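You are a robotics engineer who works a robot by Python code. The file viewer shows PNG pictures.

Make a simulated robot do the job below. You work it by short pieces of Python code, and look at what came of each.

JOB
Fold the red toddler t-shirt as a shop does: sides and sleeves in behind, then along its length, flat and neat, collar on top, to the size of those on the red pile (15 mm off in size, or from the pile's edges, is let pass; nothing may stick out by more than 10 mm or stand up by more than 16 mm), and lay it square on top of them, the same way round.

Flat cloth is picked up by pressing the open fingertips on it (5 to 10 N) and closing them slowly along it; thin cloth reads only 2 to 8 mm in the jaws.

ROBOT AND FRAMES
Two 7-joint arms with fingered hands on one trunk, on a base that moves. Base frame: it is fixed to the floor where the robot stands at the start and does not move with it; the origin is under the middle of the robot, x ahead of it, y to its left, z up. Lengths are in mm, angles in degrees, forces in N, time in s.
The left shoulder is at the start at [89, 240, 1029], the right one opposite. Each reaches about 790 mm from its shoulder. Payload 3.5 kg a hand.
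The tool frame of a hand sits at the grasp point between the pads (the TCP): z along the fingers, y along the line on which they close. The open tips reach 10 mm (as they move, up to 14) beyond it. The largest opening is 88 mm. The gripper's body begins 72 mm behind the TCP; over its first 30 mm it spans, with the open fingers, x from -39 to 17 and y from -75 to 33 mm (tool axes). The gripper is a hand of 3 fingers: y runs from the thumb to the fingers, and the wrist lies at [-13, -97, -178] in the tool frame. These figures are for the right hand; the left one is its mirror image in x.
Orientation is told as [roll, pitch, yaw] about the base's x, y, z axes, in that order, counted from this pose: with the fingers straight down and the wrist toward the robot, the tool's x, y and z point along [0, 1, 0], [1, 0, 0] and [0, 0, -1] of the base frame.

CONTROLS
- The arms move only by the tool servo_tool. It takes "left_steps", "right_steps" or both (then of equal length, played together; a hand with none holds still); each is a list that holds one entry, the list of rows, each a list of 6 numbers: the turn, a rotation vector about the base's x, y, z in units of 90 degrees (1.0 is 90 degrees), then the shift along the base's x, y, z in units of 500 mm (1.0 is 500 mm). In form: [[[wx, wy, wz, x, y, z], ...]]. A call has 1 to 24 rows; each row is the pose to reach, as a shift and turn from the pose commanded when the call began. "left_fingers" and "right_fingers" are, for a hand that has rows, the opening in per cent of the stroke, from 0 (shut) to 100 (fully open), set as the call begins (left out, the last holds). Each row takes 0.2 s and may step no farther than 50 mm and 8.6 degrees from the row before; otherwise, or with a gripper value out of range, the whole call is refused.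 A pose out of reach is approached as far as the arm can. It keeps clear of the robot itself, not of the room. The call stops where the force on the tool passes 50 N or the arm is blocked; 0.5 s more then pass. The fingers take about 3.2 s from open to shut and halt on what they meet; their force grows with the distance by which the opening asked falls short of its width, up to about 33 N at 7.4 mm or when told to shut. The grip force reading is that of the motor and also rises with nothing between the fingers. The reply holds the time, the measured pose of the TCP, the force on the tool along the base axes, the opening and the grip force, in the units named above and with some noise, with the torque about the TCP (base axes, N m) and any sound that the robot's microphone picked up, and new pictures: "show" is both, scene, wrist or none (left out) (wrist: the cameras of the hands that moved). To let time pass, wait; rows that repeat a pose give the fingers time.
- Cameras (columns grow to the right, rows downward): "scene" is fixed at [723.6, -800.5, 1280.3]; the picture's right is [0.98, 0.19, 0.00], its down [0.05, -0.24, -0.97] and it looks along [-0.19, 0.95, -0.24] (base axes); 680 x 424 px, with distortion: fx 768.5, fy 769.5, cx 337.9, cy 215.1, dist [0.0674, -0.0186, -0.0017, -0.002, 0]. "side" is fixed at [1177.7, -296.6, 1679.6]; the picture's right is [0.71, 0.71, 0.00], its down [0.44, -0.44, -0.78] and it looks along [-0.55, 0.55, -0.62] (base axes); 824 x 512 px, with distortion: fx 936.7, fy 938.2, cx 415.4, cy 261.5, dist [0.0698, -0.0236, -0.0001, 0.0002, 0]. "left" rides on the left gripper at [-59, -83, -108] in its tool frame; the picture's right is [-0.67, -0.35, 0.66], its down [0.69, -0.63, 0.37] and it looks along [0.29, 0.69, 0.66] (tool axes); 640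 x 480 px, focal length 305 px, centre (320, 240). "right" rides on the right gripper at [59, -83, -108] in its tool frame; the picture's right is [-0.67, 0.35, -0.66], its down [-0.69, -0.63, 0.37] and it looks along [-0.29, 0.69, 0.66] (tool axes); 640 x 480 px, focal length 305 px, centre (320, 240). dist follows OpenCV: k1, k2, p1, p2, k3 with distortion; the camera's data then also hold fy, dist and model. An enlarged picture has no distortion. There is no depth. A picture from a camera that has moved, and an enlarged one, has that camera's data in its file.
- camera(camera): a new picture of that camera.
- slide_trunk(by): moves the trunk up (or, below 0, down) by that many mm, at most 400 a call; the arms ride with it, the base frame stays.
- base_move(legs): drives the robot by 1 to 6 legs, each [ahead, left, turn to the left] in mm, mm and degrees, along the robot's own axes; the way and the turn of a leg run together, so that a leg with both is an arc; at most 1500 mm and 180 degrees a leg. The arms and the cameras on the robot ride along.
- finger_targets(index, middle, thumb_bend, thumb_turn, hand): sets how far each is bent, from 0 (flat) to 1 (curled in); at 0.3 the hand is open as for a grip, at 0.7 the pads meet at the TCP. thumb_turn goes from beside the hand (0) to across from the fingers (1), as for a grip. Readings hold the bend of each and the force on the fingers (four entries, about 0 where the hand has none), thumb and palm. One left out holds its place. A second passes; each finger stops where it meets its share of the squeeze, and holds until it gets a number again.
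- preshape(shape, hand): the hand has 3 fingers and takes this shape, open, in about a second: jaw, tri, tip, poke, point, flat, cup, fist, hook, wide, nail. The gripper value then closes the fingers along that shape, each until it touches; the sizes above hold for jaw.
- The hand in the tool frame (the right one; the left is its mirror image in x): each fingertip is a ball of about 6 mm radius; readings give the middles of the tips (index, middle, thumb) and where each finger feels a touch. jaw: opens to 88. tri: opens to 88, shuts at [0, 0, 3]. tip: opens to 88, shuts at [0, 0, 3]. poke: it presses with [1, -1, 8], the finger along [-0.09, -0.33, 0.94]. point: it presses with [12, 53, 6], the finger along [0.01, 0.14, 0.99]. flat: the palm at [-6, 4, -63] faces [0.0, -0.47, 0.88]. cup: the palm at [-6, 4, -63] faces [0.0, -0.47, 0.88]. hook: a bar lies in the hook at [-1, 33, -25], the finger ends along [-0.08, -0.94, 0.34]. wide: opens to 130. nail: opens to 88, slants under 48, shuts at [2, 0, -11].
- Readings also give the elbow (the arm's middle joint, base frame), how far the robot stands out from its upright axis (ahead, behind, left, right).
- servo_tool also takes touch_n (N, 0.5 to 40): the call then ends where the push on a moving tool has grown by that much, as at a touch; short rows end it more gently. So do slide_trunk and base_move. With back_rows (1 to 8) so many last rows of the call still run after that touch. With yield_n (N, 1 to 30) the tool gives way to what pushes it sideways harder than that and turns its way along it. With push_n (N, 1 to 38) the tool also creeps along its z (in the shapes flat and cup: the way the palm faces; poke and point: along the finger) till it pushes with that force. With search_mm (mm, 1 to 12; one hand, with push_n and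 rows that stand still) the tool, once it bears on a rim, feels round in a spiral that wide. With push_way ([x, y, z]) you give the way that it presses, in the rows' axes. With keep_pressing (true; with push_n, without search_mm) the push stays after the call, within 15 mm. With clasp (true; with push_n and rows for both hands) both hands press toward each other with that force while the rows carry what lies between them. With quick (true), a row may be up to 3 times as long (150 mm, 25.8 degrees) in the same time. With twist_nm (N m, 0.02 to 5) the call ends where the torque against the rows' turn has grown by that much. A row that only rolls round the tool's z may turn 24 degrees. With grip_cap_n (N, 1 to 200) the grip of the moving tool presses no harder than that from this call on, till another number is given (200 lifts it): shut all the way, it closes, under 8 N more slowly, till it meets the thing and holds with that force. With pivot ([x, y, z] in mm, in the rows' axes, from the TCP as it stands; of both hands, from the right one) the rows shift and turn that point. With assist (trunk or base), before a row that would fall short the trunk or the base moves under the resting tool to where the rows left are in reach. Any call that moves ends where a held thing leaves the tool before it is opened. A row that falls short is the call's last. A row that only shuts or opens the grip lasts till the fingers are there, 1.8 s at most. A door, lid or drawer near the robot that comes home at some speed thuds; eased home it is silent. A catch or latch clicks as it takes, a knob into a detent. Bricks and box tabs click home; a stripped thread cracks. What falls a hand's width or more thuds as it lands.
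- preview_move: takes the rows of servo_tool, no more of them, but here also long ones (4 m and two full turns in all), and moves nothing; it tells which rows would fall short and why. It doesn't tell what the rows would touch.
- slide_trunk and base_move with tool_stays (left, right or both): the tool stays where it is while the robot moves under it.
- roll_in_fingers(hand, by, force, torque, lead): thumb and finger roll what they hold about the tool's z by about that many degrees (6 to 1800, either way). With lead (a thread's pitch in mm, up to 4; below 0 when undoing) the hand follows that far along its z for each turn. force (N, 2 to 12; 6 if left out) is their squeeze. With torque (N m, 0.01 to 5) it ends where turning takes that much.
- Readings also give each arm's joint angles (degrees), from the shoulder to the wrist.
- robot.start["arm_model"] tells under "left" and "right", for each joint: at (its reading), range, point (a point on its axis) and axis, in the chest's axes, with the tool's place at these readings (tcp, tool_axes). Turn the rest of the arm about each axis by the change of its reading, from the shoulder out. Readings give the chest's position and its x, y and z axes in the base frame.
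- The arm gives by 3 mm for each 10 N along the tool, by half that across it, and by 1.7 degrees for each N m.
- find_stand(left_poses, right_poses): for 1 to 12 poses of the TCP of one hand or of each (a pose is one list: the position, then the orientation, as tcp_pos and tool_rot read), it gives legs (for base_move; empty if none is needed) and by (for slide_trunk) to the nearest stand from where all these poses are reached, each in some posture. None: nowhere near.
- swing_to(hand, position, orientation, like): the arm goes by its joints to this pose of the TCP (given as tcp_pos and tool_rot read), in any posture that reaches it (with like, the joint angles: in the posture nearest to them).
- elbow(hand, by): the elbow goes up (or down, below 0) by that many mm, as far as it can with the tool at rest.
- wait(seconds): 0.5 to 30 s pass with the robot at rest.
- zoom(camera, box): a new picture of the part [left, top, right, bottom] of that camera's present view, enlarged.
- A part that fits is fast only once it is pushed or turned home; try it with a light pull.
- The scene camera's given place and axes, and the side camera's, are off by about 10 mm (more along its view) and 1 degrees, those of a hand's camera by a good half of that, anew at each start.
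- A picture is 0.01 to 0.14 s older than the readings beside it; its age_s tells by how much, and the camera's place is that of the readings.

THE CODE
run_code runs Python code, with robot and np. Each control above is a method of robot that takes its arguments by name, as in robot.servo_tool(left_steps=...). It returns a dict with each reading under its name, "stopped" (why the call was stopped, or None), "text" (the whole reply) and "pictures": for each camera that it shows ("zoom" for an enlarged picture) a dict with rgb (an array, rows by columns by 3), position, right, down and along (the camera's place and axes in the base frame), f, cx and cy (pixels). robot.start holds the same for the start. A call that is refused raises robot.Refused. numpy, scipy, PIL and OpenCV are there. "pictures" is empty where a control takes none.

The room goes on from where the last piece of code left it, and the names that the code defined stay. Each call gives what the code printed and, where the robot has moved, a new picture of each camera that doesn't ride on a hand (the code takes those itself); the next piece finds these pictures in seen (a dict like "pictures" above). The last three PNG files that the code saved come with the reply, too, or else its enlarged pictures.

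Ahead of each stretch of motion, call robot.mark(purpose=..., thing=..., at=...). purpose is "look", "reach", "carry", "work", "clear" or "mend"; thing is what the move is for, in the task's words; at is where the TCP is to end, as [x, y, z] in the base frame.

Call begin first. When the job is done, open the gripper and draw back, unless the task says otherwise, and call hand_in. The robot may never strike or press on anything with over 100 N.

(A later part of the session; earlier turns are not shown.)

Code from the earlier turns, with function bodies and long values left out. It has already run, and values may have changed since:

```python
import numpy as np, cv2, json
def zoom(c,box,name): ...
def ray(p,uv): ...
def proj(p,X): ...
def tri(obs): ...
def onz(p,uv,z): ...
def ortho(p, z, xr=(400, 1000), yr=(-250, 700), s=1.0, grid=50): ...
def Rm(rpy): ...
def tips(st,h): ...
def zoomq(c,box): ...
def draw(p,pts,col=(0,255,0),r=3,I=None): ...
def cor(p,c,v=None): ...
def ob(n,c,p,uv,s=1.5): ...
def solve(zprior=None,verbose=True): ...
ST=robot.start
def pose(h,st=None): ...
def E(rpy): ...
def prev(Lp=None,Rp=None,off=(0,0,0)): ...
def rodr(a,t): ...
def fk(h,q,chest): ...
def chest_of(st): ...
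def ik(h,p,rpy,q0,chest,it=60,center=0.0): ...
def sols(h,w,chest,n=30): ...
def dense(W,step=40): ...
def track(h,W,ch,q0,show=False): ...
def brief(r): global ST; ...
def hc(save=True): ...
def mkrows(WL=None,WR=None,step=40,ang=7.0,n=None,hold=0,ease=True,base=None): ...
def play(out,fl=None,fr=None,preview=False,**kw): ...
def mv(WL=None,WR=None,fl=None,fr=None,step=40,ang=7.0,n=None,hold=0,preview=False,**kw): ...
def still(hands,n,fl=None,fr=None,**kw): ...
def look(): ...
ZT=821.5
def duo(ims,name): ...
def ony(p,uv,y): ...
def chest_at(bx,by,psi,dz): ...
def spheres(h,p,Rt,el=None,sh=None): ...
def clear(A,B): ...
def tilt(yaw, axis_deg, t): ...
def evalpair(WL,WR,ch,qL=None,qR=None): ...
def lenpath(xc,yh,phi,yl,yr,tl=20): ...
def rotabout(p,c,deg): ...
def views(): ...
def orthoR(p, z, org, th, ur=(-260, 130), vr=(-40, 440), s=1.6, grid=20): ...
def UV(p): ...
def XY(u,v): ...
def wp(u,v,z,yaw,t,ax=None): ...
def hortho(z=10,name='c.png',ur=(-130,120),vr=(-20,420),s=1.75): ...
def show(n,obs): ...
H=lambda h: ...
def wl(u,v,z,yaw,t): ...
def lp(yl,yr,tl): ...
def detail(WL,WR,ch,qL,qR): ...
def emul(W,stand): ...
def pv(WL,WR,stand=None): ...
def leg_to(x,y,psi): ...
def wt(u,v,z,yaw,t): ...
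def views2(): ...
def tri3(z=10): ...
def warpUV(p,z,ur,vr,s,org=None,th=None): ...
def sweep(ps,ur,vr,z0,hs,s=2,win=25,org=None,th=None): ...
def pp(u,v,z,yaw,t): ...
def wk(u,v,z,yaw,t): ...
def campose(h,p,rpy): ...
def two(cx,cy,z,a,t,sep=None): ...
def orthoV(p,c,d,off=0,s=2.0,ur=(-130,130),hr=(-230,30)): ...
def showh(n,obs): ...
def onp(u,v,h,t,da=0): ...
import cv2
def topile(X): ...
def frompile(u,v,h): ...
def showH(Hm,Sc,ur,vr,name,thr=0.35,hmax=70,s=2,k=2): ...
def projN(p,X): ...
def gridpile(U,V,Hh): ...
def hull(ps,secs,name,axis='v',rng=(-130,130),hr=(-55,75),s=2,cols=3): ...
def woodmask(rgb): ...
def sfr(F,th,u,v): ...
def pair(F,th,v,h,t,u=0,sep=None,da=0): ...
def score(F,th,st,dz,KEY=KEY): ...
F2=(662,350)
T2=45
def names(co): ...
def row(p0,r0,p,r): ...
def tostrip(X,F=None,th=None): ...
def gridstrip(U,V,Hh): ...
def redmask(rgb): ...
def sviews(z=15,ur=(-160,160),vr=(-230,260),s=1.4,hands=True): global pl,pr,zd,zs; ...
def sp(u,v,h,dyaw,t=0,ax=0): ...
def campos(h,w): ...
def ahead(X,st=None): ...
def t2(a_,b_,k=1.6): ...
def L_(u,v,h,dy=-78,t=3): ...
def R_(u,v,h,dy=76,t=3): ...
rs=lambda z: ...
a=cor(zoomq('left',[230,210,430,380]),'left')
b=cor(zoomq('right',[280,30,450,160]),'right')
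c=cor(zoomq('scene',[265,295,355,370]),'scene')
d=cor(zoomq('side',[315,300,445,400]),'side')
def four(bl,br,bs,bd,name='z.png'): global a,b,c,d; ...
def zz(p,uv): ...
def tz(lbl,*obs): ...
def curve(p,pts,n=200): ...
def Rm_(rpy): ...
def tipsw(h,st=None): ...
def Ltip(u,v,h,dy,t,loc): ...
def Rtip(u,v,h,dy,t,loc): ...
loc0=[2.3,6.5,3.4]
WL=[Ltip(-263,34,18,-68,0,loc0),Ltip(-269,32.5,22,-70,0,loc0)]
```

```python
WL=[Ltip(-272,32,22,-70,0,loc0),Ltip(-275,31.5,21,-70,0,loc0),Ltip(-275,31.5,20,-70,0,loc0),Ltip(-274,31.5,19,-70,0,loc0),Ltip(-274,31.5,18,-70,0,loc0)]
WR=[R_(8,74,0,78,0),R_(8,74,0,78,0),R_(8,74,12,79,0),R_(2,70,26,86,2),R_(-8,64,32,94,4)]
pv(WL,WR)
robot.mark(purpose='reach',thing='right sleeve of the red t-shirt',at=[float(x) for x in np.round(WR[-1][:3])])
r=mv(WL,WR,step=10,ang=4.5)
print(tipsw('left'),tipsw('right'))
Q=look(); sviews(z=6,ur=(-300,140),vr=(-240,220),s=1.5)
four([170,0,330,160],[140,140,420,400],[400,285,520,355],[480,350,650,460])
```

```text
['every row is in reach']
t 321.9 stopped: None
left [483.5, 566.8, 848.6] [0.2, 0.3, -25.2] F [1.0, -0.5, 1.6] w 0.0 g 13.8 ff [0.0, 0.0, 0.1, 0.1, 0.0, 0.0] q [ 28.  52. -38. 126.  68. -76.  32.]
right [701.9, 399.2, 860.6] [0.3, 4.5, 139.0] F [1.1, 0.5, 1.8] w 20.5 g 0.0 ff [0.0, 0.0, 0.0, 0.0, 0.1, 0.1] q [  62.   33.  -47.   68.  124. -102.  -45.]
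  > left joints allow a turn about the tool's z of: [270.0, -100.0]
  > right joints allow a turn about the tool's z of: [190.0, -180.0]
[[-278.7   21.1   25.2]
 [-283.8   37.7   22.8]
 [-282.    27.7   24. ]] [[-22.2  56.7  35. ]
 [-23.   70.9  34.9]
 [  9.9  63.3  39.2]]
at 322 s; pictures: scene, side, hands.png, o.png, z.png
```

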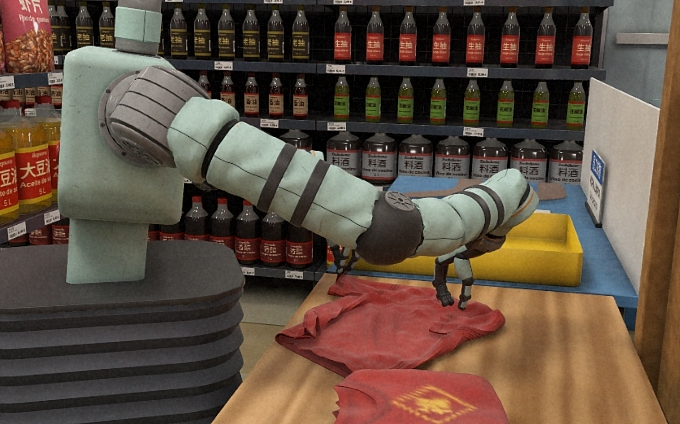

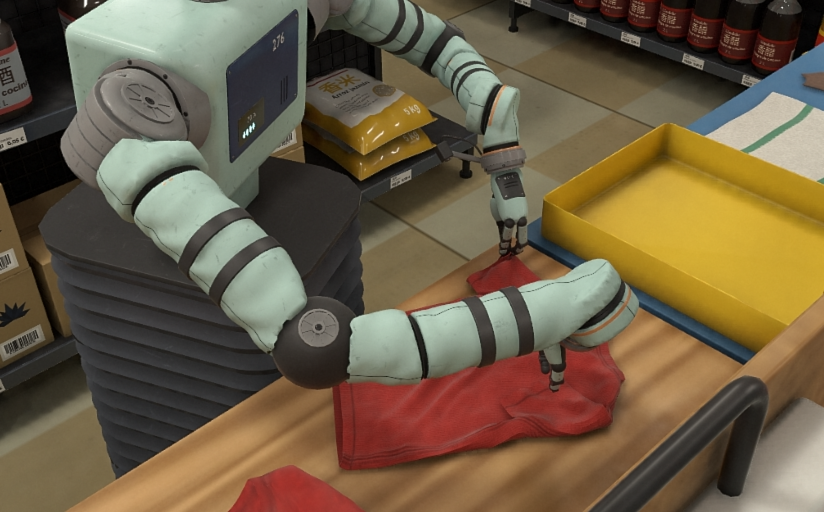

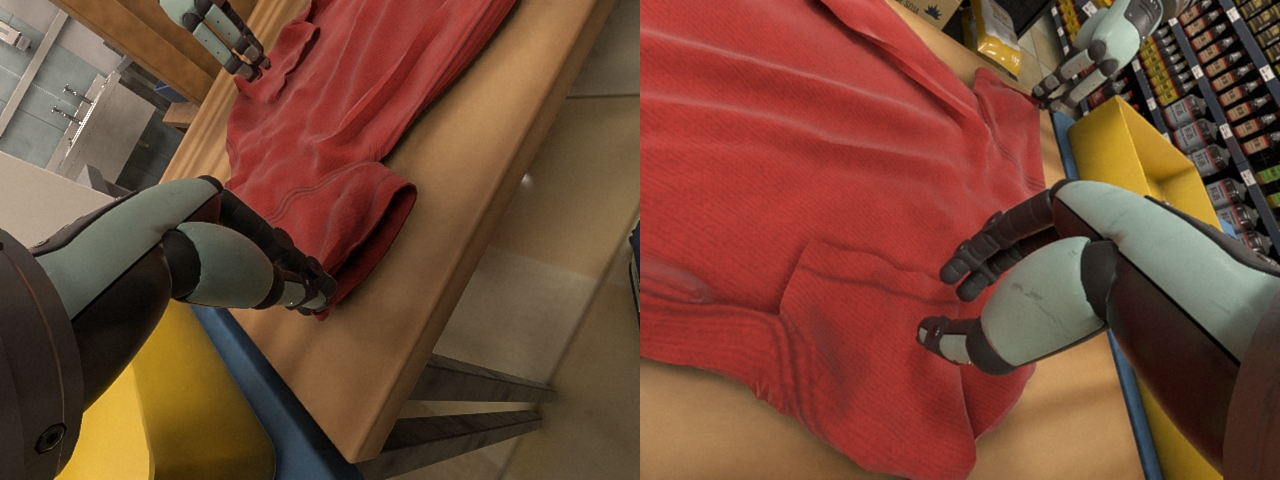

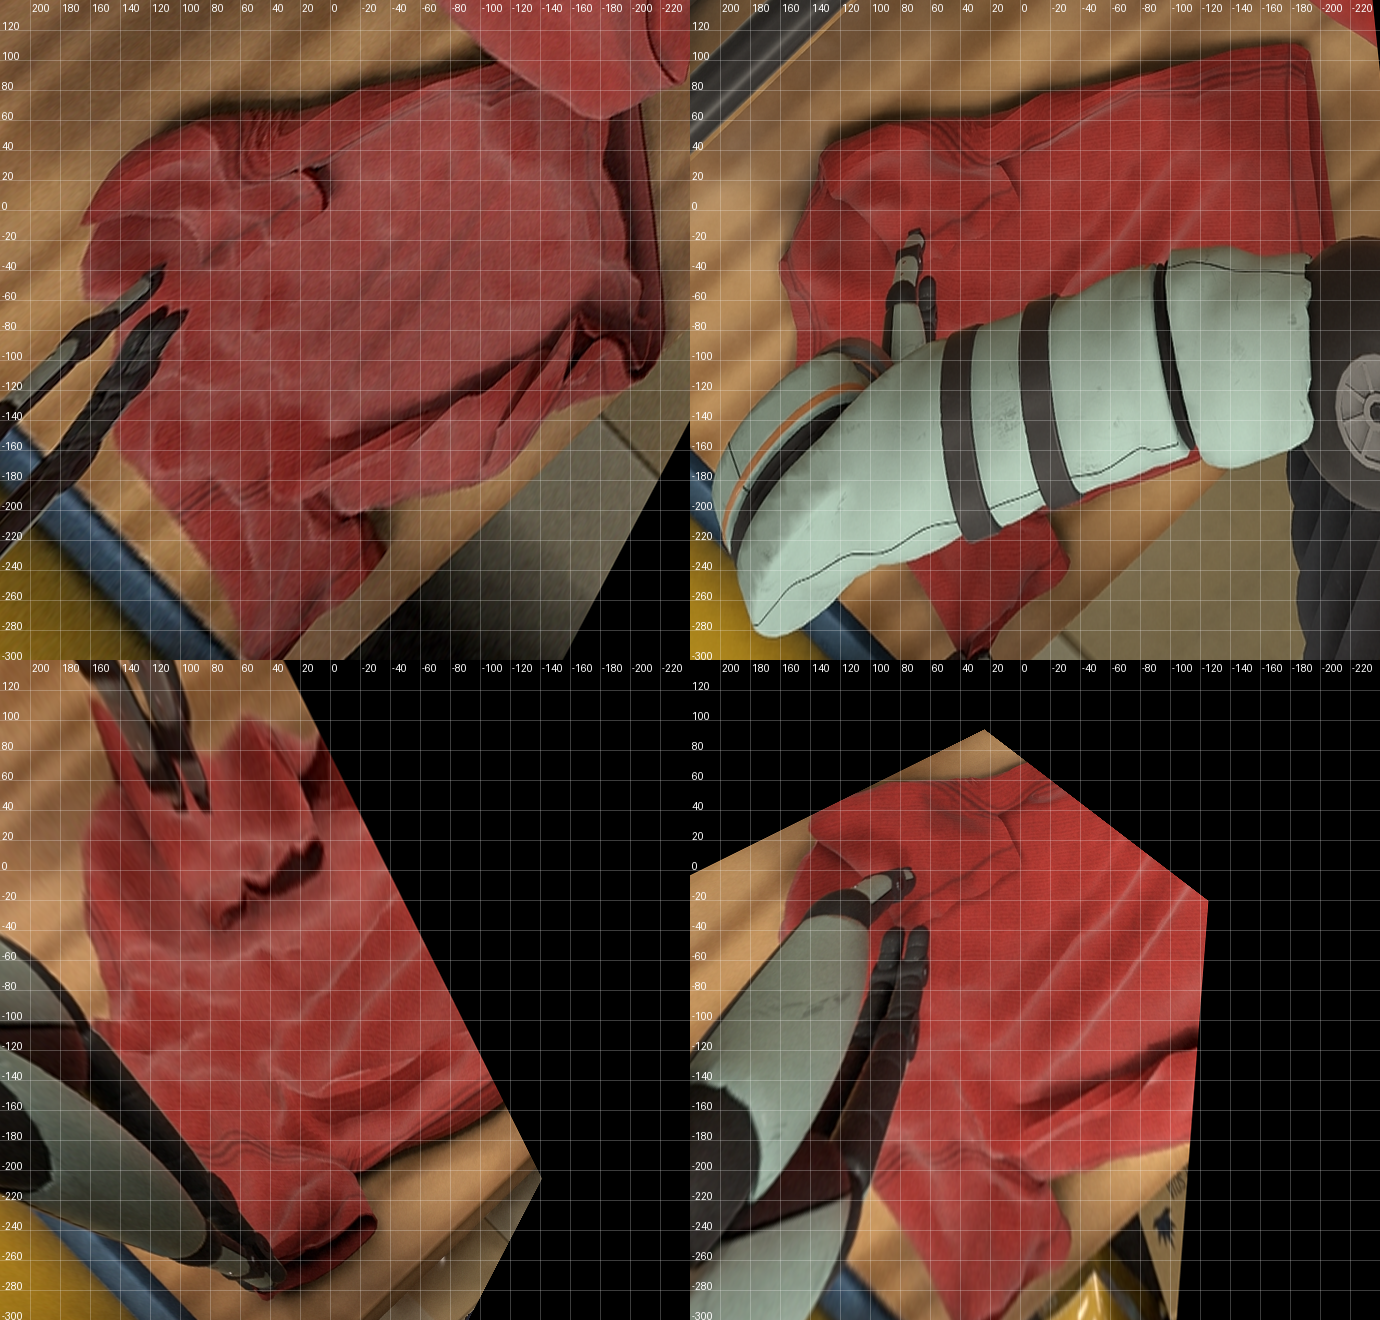

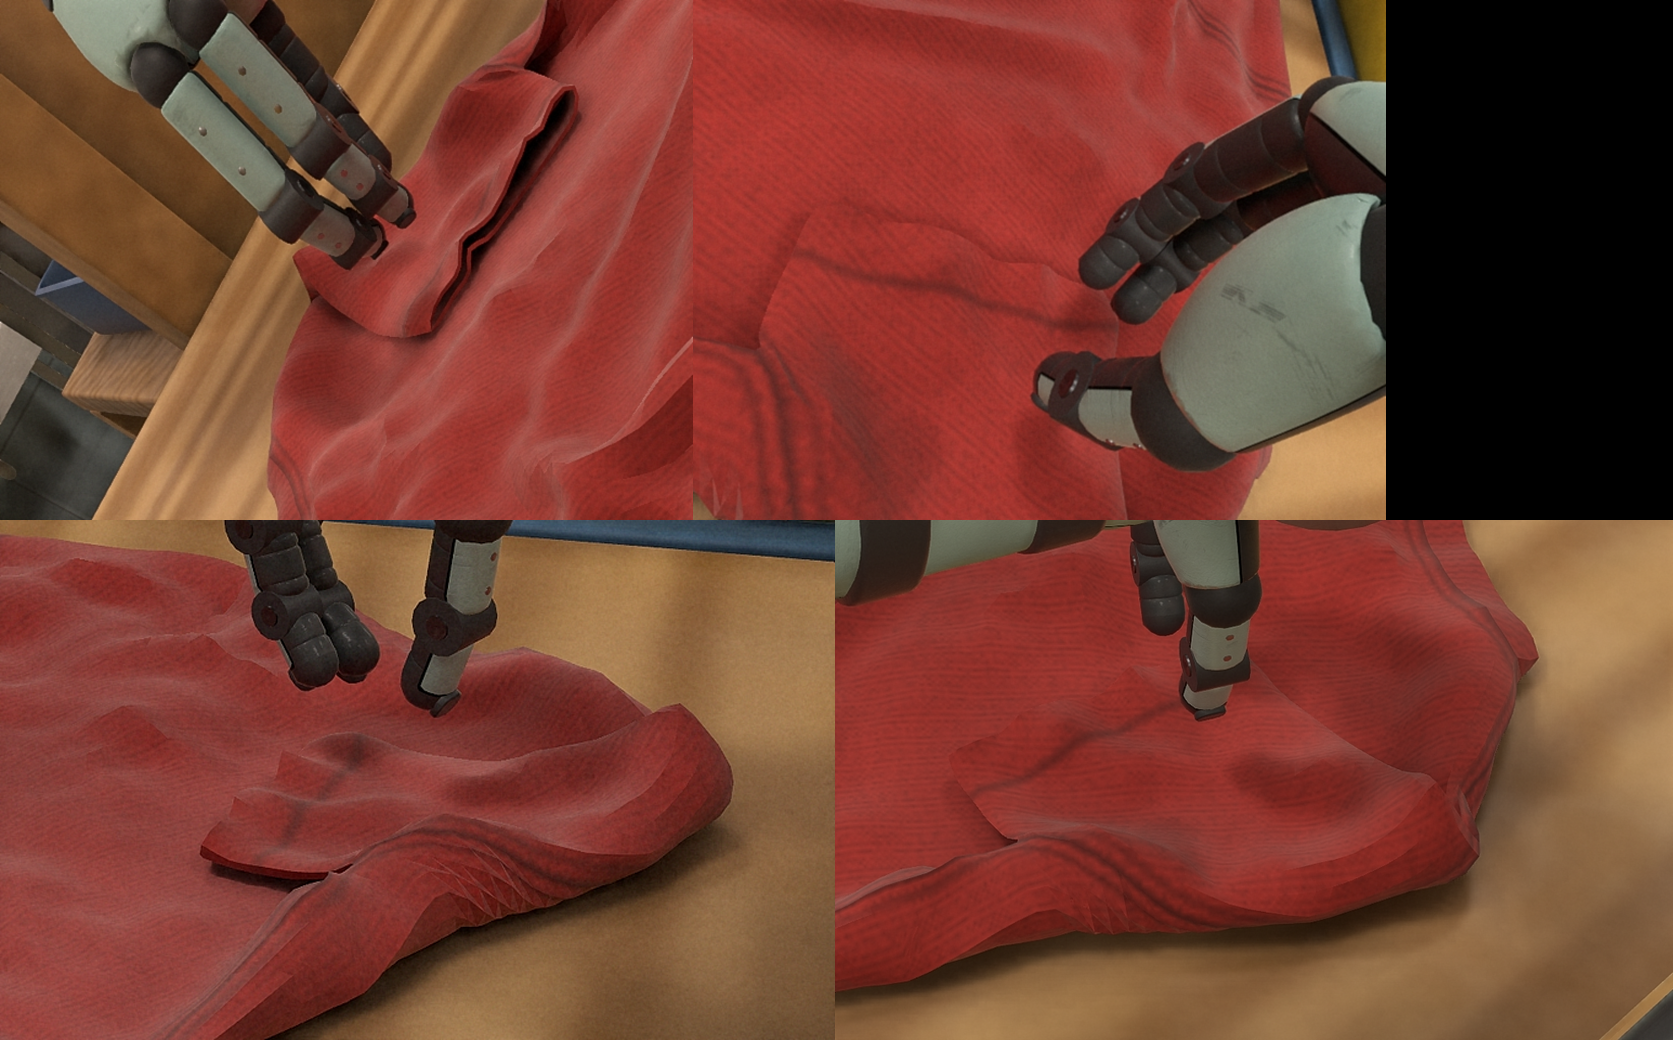

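```python
tz('top corner',(a,(430,332)),(b,(1112-693,296)))
tz('notch',(a,(465,235)),(c,(281,752-520)))
tz('notch2',(a,(530,137)),(c,(235,797-520)))
tz('lower corner',(a,(572,88)),(c,(203,850-520)),(d,(950-835,752-520)))
tz('R neck pt',(d,(1536-835,660-520)),(a,(268,470)))
tz('R shoulder roll',(d,(1432-835,775-520)),(c,(682,705-520)),(a,(298,250)))
tz('R armpit',(d,(1017-835,838-520)),(b,(760-693,347)),(c,(345,872-520)))
# project candidate tip places
def mark_(p,pts,name=None):
    im=rs(p).copy(); s=520/p['rgb'].shape[0]
    for (u,v,h) in pts:
        x,y=sfr(F2,T2,u,v); uv=proj(p,np.array([x,y,ZT+h]))*s
        cv2.circle(im,(int(uv[0]),int(uv[1])),4,(0,255,0),1)
    return im
pts=[(u,v,4) for u in (-60,-50,-40) for v in (40,55,70)]
duo([mark_(a,pts),mark_(b,pts),mark_(c,pts)],'m.png')
```

```text
top corner [-40.2  75.5   6. ] [1.3, 1.3]
notch [-23.3  49.3  12.5] [0.2, 0.2]
notch2 [-5.5 19.2 13. ] [0.2, 0.2]
lower corner [4.4 1.4 9.3] [1.5, 1.7, 1.2]
R neck pt [-33.4 160.9   6.5] [0.7, 0.7]
R shoulder roll [ 33.8 119.5  29.4] [2.2, 1.7, 1.0]
R armpit [36.1 15.3 10.6] [1.1, 0.6, 0.6]
at 322 s; pictures: none, as the robot has not moved
```

```python
def Rt(u,v,h,dy,t,loc):
    w=sp(0,0,0,dy,t,dy); x,y=sfr(F2,T2,u,v); P=np.array([x,y,ZT+h+6])-Rm_(w[3:])@np.array(loc,float); return list(P)+w[3:]
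locR=[-2.3,23,3.4]
WR=[Rt(-42,56,20,97,14,locR),Rt(-48,55,8,98,22,locR),Rt(-46,55.5,3.2,98,23,locR),Rt(-34,57.5,2.8,98,23,locR),Rt(-20,60,3.2,98,23,locR)]
WL=[list(np.r_[pose('left')[0],pose('left')[1]])]*len(WR)
pv(None,WR); detail(WL,WR,chest_of(ST),ST['left_joint angles'],ST['right_joint angles'])
print([ (j['range']) for j in robot.start['arm_model']['right']['joints']] if 'joints' in robot.start['arm_model']['right'] else robot.start['arm_model']['right'].keys())
```

```text
['every row is in reach']
[484. 567. 849.] [ 27.  51. -38. 125.  69. -76.  31.] 0 19 [ 185.  450. -162.] | [  64.   32.  -52.   74.  116. -102.  -40.] 0 48 | 151
[484. 567. 849.] [ 27.  50. -37. 125.  69. -77.  31.] 0 19 [ 184.  449. -165.] | [  66.   31.  -57.   76.  110. -102.  -35.] 0 54 | 140
[484. 567. 849.] [ 26.  50. -36. 125.  69. -77.  30.] 0 19 [ 183.  447. -167.] | [  65.   30.  -57.   76.  109. -102.  -35.] 0 53 | 142
[484. 567. 849.] [ 26.  49. -36. 125.  69. -78.  30.] 0 19 [ 182.  445. -170.] | [  65.   31.  -56.   74.  109. -102.  -36.] 0 54 | 154
[484. 567. 849.] [ 25.  49. -35. 125.  70. -79.  30.] 0 19 [ 181.  444. -173.] | [  65.   32.  -56.   73.  110. -102.  -39.] 0 54 | 168
dict_keys(['at', 'range', 'point', 'axis', 'slides', 'tcp', 'tool_axes', 'A', 'Pn', 'rg'])
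at 322 s; pictures: scene, side
```

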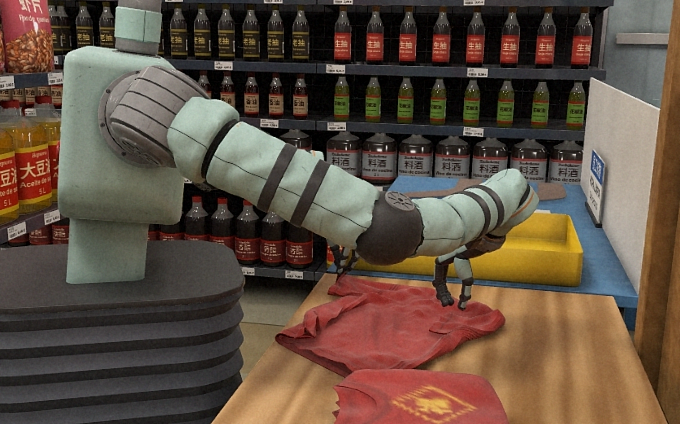

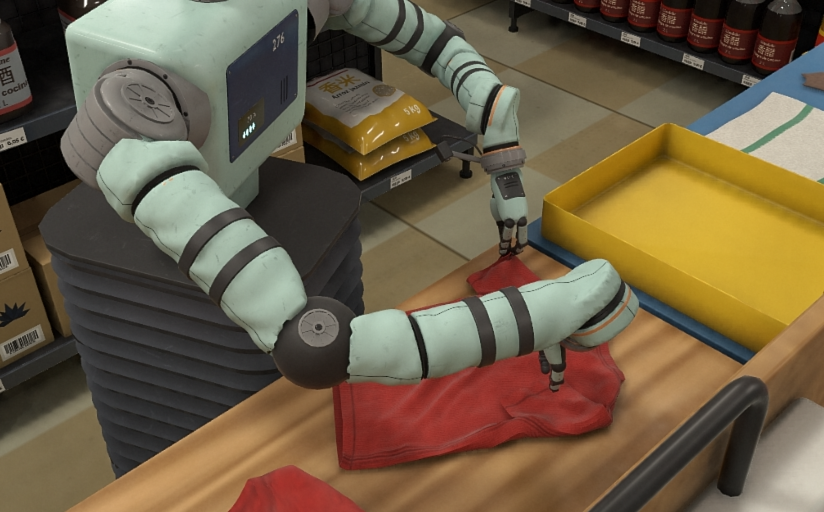

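```python
r=mv(None,WR,fr=38,step=7,ang=4)
print(tipsw('left'),tipsw('right'))
Q=look()
four([200,10,330,120],[220,200,400,380],[410,285,490,345],[490,350,610,440])
```

```text
t 324.4 stopped: None
left [483.4, 566.8, 848.5] [0.2, 0.3, -25.2] F [0.9, -0.6, 1.4] w 0.0 g 14.2 ff [0.0, 0.0, 0.1, 0.0, 0.1, 0.0] q [ 28.  52. -38. 126.  68. -76.  32.]
right [704.0, 392.6, 842.7] [0.0, 22.5, 143.4] F [-0.1, 0.1, 2.6] w 33.3 g 0.0 ff [0.0, 0.0, 0.0, 0.1, 0.1, 0.0] q [  65.   33.  -55.   74.  110. -103.  -38.]
  > right joints allow a turn about the tool's z of: [180.0, -190.0]
[[-278.7   21.1   25.1]
 [-283.9   37.6   22.7]
 [-282.1   27.6   23.9]] [[-20.1  51.9   9. ]
 [-21.1  65.4   9.7]
 [ 21.3  63.5  29.1]]
at 324 s; pictures: scene, side, tips.png, hands.png, z.png
```

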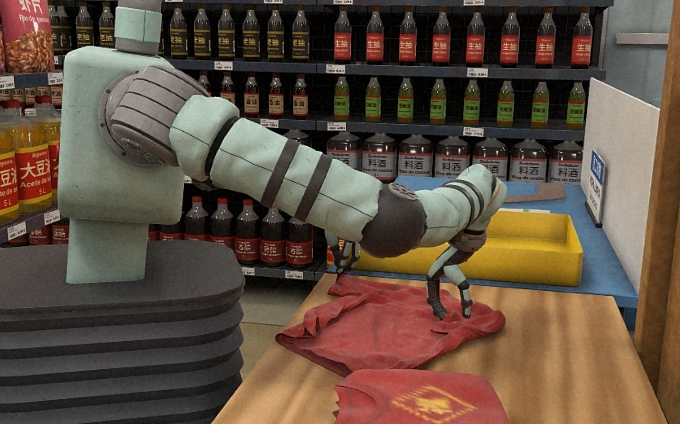

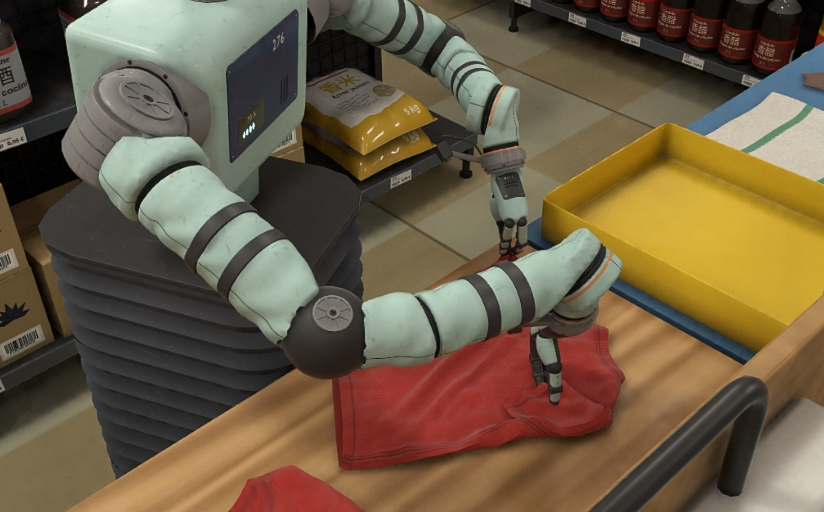

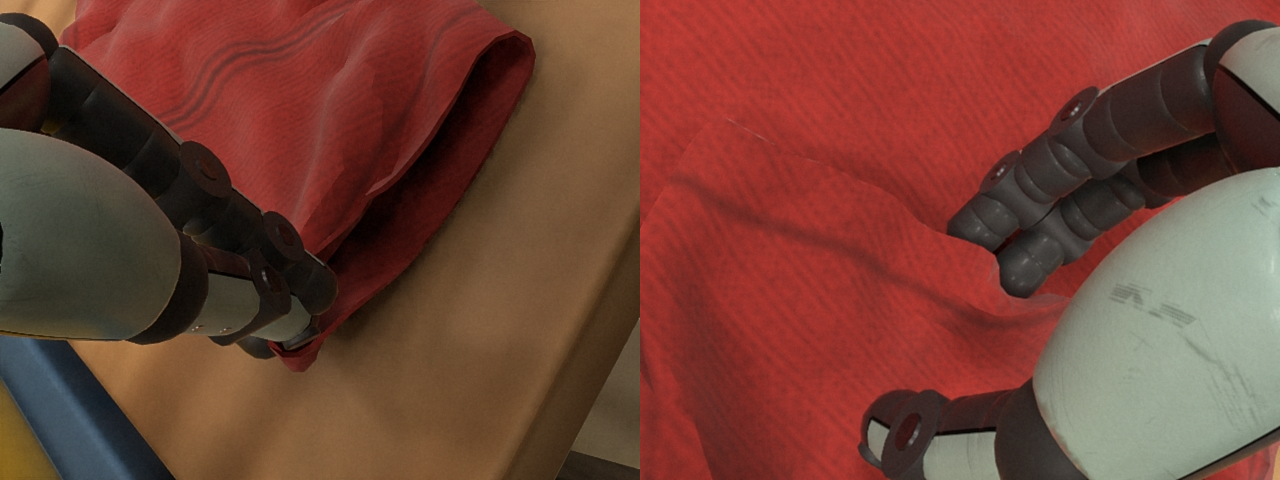

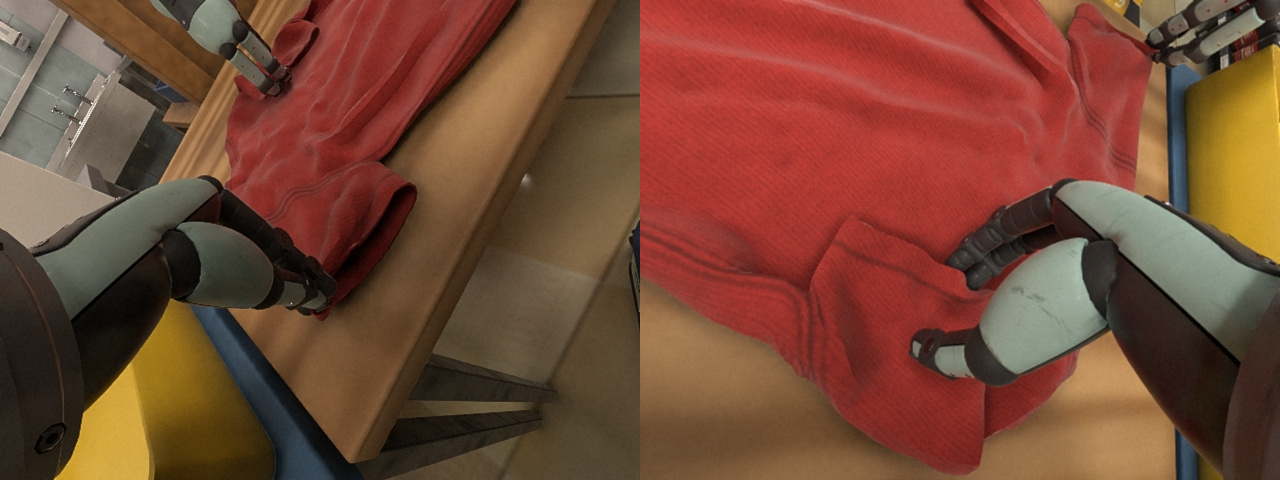

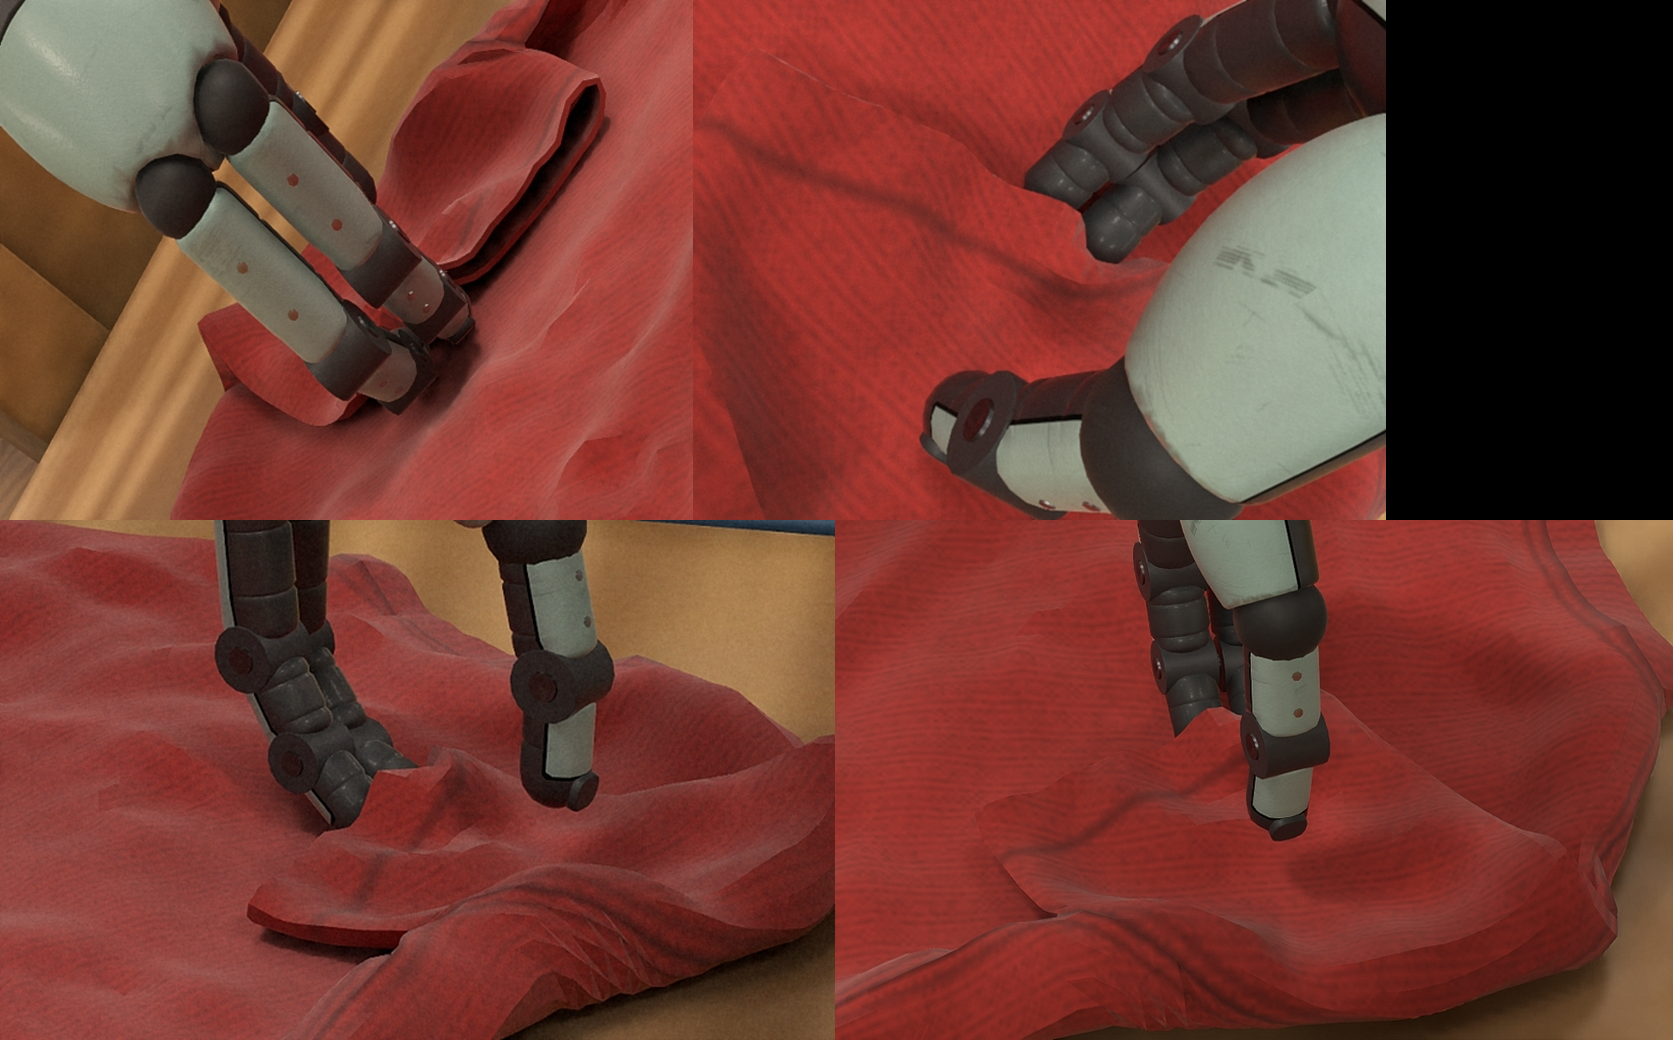

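```python
WR=[Rt(-19.5,60,3.5,98,16,[-2.3,21,3.4]),Rt(-19,60,3.8,98,9,[-2.3,19,3.4]),Rt(-19,60,4.2,98,2,[-2.3,17,3.4])]
r=mv(None,WR,fr=25,step=10,ang=7.5)
th=tipsw('right')[2]; print(tipsw('right'))
WR=[Rt(th[0],th[1],4.2,98,1,[0,-y,3.2]) for y in (15.5,12.5,9.5,7)]
r=mv(None,WR,fr=0,step=10,ang=7.5,hold=3,grip_cap_n=14)
print(tipsw('right'))
Q=look()
four([200,10,330,120],[220,200,400,380],[410,285,490,345],[490,350,610,440])
```

```text
t 325.7 stopped: None
left [483.5, 566.8, 848.6] [0.2, 0.3, -25.2] F [0.8, -0.6, 1.6] w 0.0 g 13.9 ff [0.0, 0.0, 0.0, 0.0, 0.0, 0.0] q [ 28.  52. -38. 126.  68. -76.  32.]
right [703.3, 394.3, 835.6] [-0.2, 2.1, 142.9] F [-0.5, -0.3, 1.6] w 17.9 g 3.6 ff [0.0, 0.0, 0.1, 0.1, 0.0, 0.0] q [  60.   31.  -46.   63.  125. -103.  -54.]
  > right joints allow a turn about the tool's z of: [200.0, -170.0]
[[-12.   53.6  11.6]
 [-14.8  68.6  12.1]
 [  5.5  60.7  15.4]]
t 327.1 stopped: None
left [483.5, 566.8, 848.5] [0.2, 0.3, -25.2] F [0.9, -0.6, 1.6] w 0.0 g 14.6 ff [0.0, 0.1, 0.0, 0.0, 0.0, 0.0] q [ 28.  52. -38. 126.  68. -76.  32.]
right [703.8, 393.2, 834.9] [0.3, 1.2, 142.9] F [-0.3, 1.1, 0.4] w 7.0 g 13.9 ff [0.0, 0.0, 0.1, 0.0, 0.0, 0.0] q [  60.   31.  -46.   62.  126. -104.  -54.]
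  > right joints allow a turn about the tool's z of: [200.0, -170.0]
[[-7.9 54.7 11.8]
 [-8.  68.3 11.3]
 [ 3.2 60.4 14.2]]
at 327 s; pictures: scene, side, tips.png, hands.png, z.png
```

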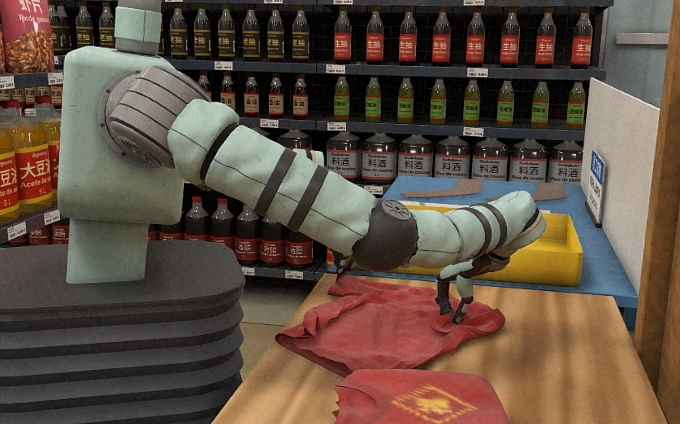

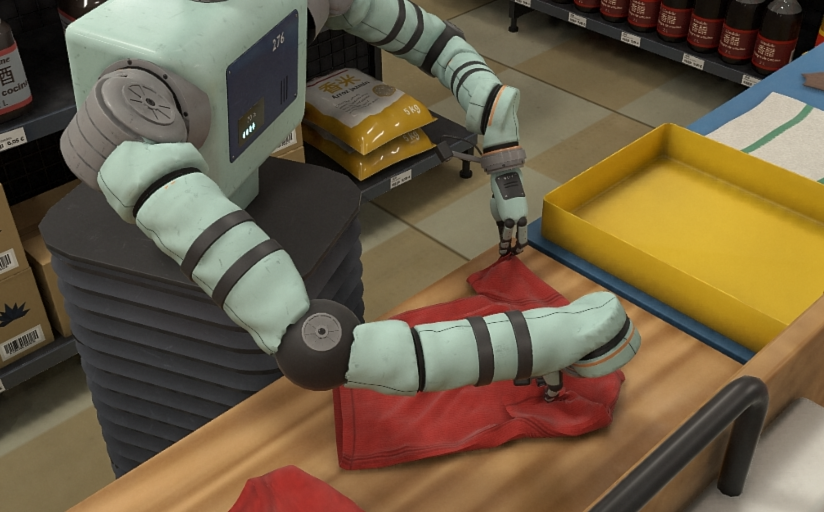

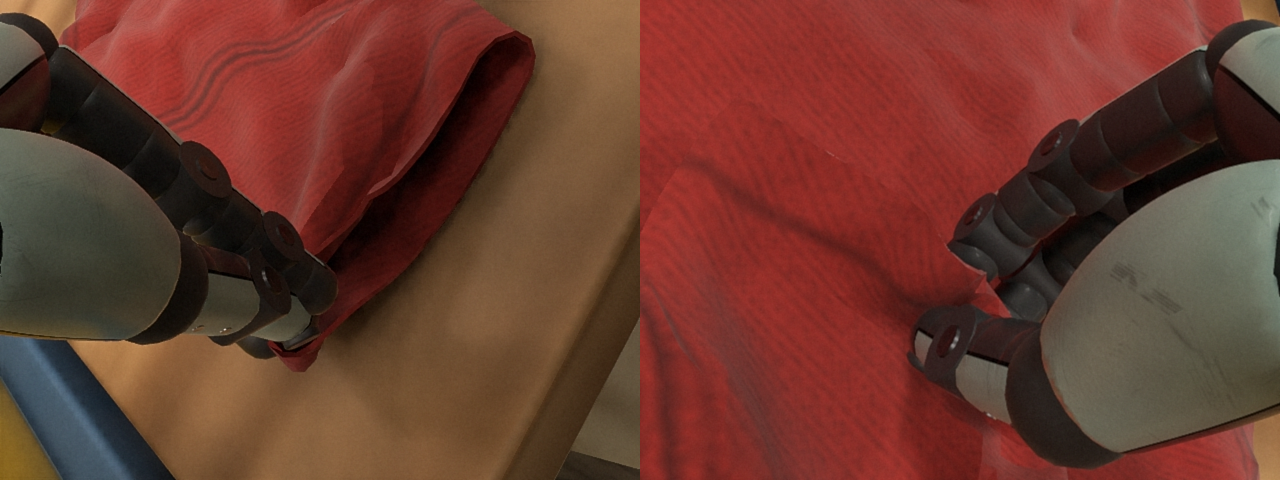

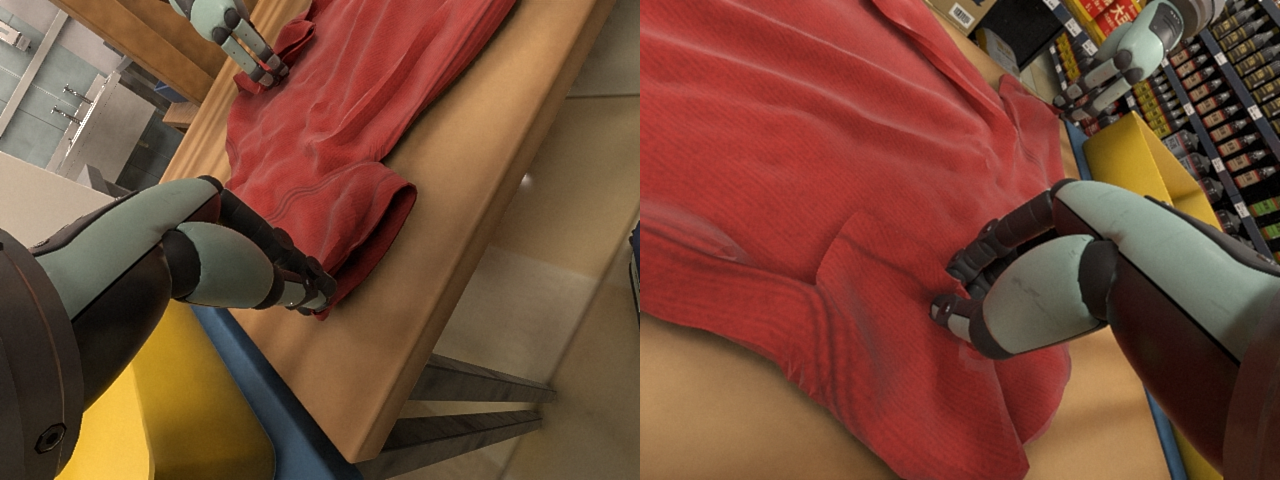

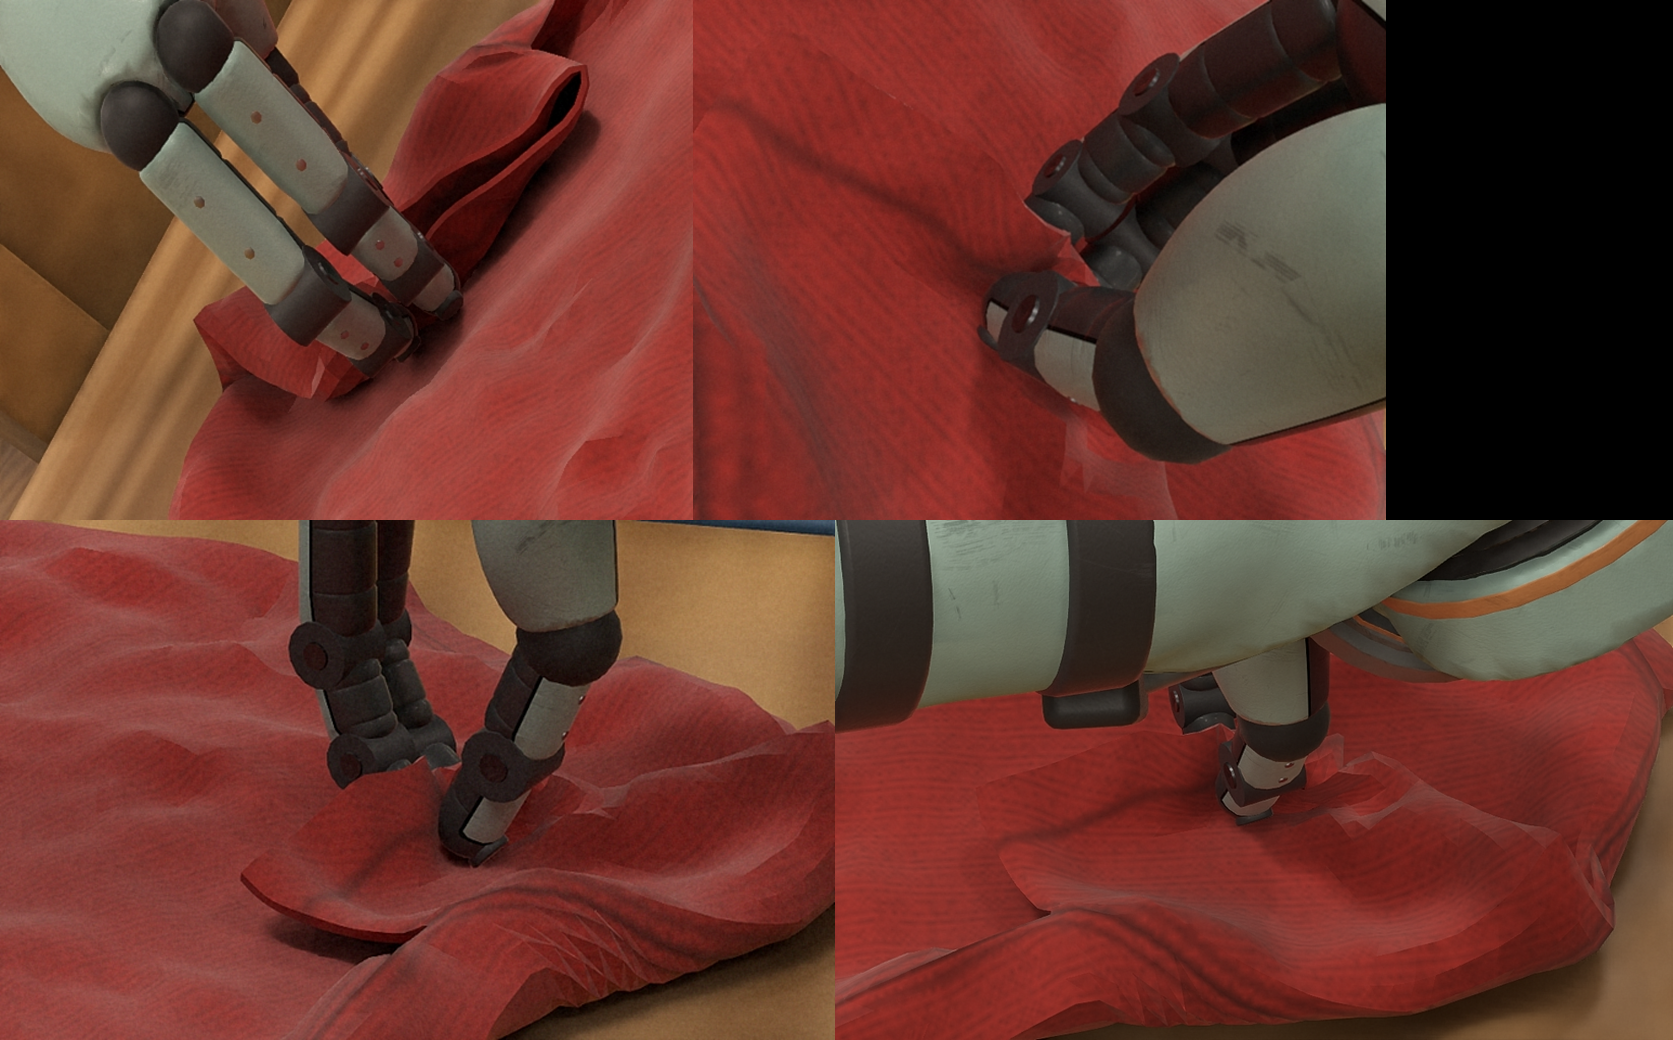

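```python
def Rr(u,v,h,dy,t): return sp(u,v,h,dy,t,dy)
WR=[Rr(-12,59,20,98,5),Rr(-38,54,42,97,10),Rr(-72,47,50,96,15)]
pv(None,WR)
robot.mark(purpose='work',thing='right sleeve of the red t-shirt',at=[float(x) for x in np.round(Rr(-118,38,10,96,20)[:3])])
r=mv(None,WR,step=12,ang=4)
Q=look(); sviews(z=6,ur=(-300,140),vr=(-240,220),s=1.5)
four([130,0,400,220],[60,100,460,480],[330,265,520,365],[440,300,650,460])
```

```text
['every row is in reach']
t 329.2 stopped: None
left [483.3, 566.9, 848.5] [0.2, 0.3, -25.2] F [1.0, -0.6, 1.6] w 0.0 g 13.9 ff [0.1, 0.0, 0.0, 0.0, 0.0, 0.1] q [ 28.  52. -38. 126.  68. -76.  32.]
right [644.0, 434.7, 881.2] [0.0, 15.0, 140.9] F [1.9, -0.1, 0.6] w 7.0 g 14.1 ff [0.0, 0.1, 0.0, 0.1, 0.0, 0.1] q [  67.   31.  -55.   82.  116. -101.  -28.]
  > right joints allow a turn about the tool's z of: [170.0, -200.0]
at 330 s; pictures: scene, side, hands.png, o.png, z.png
```

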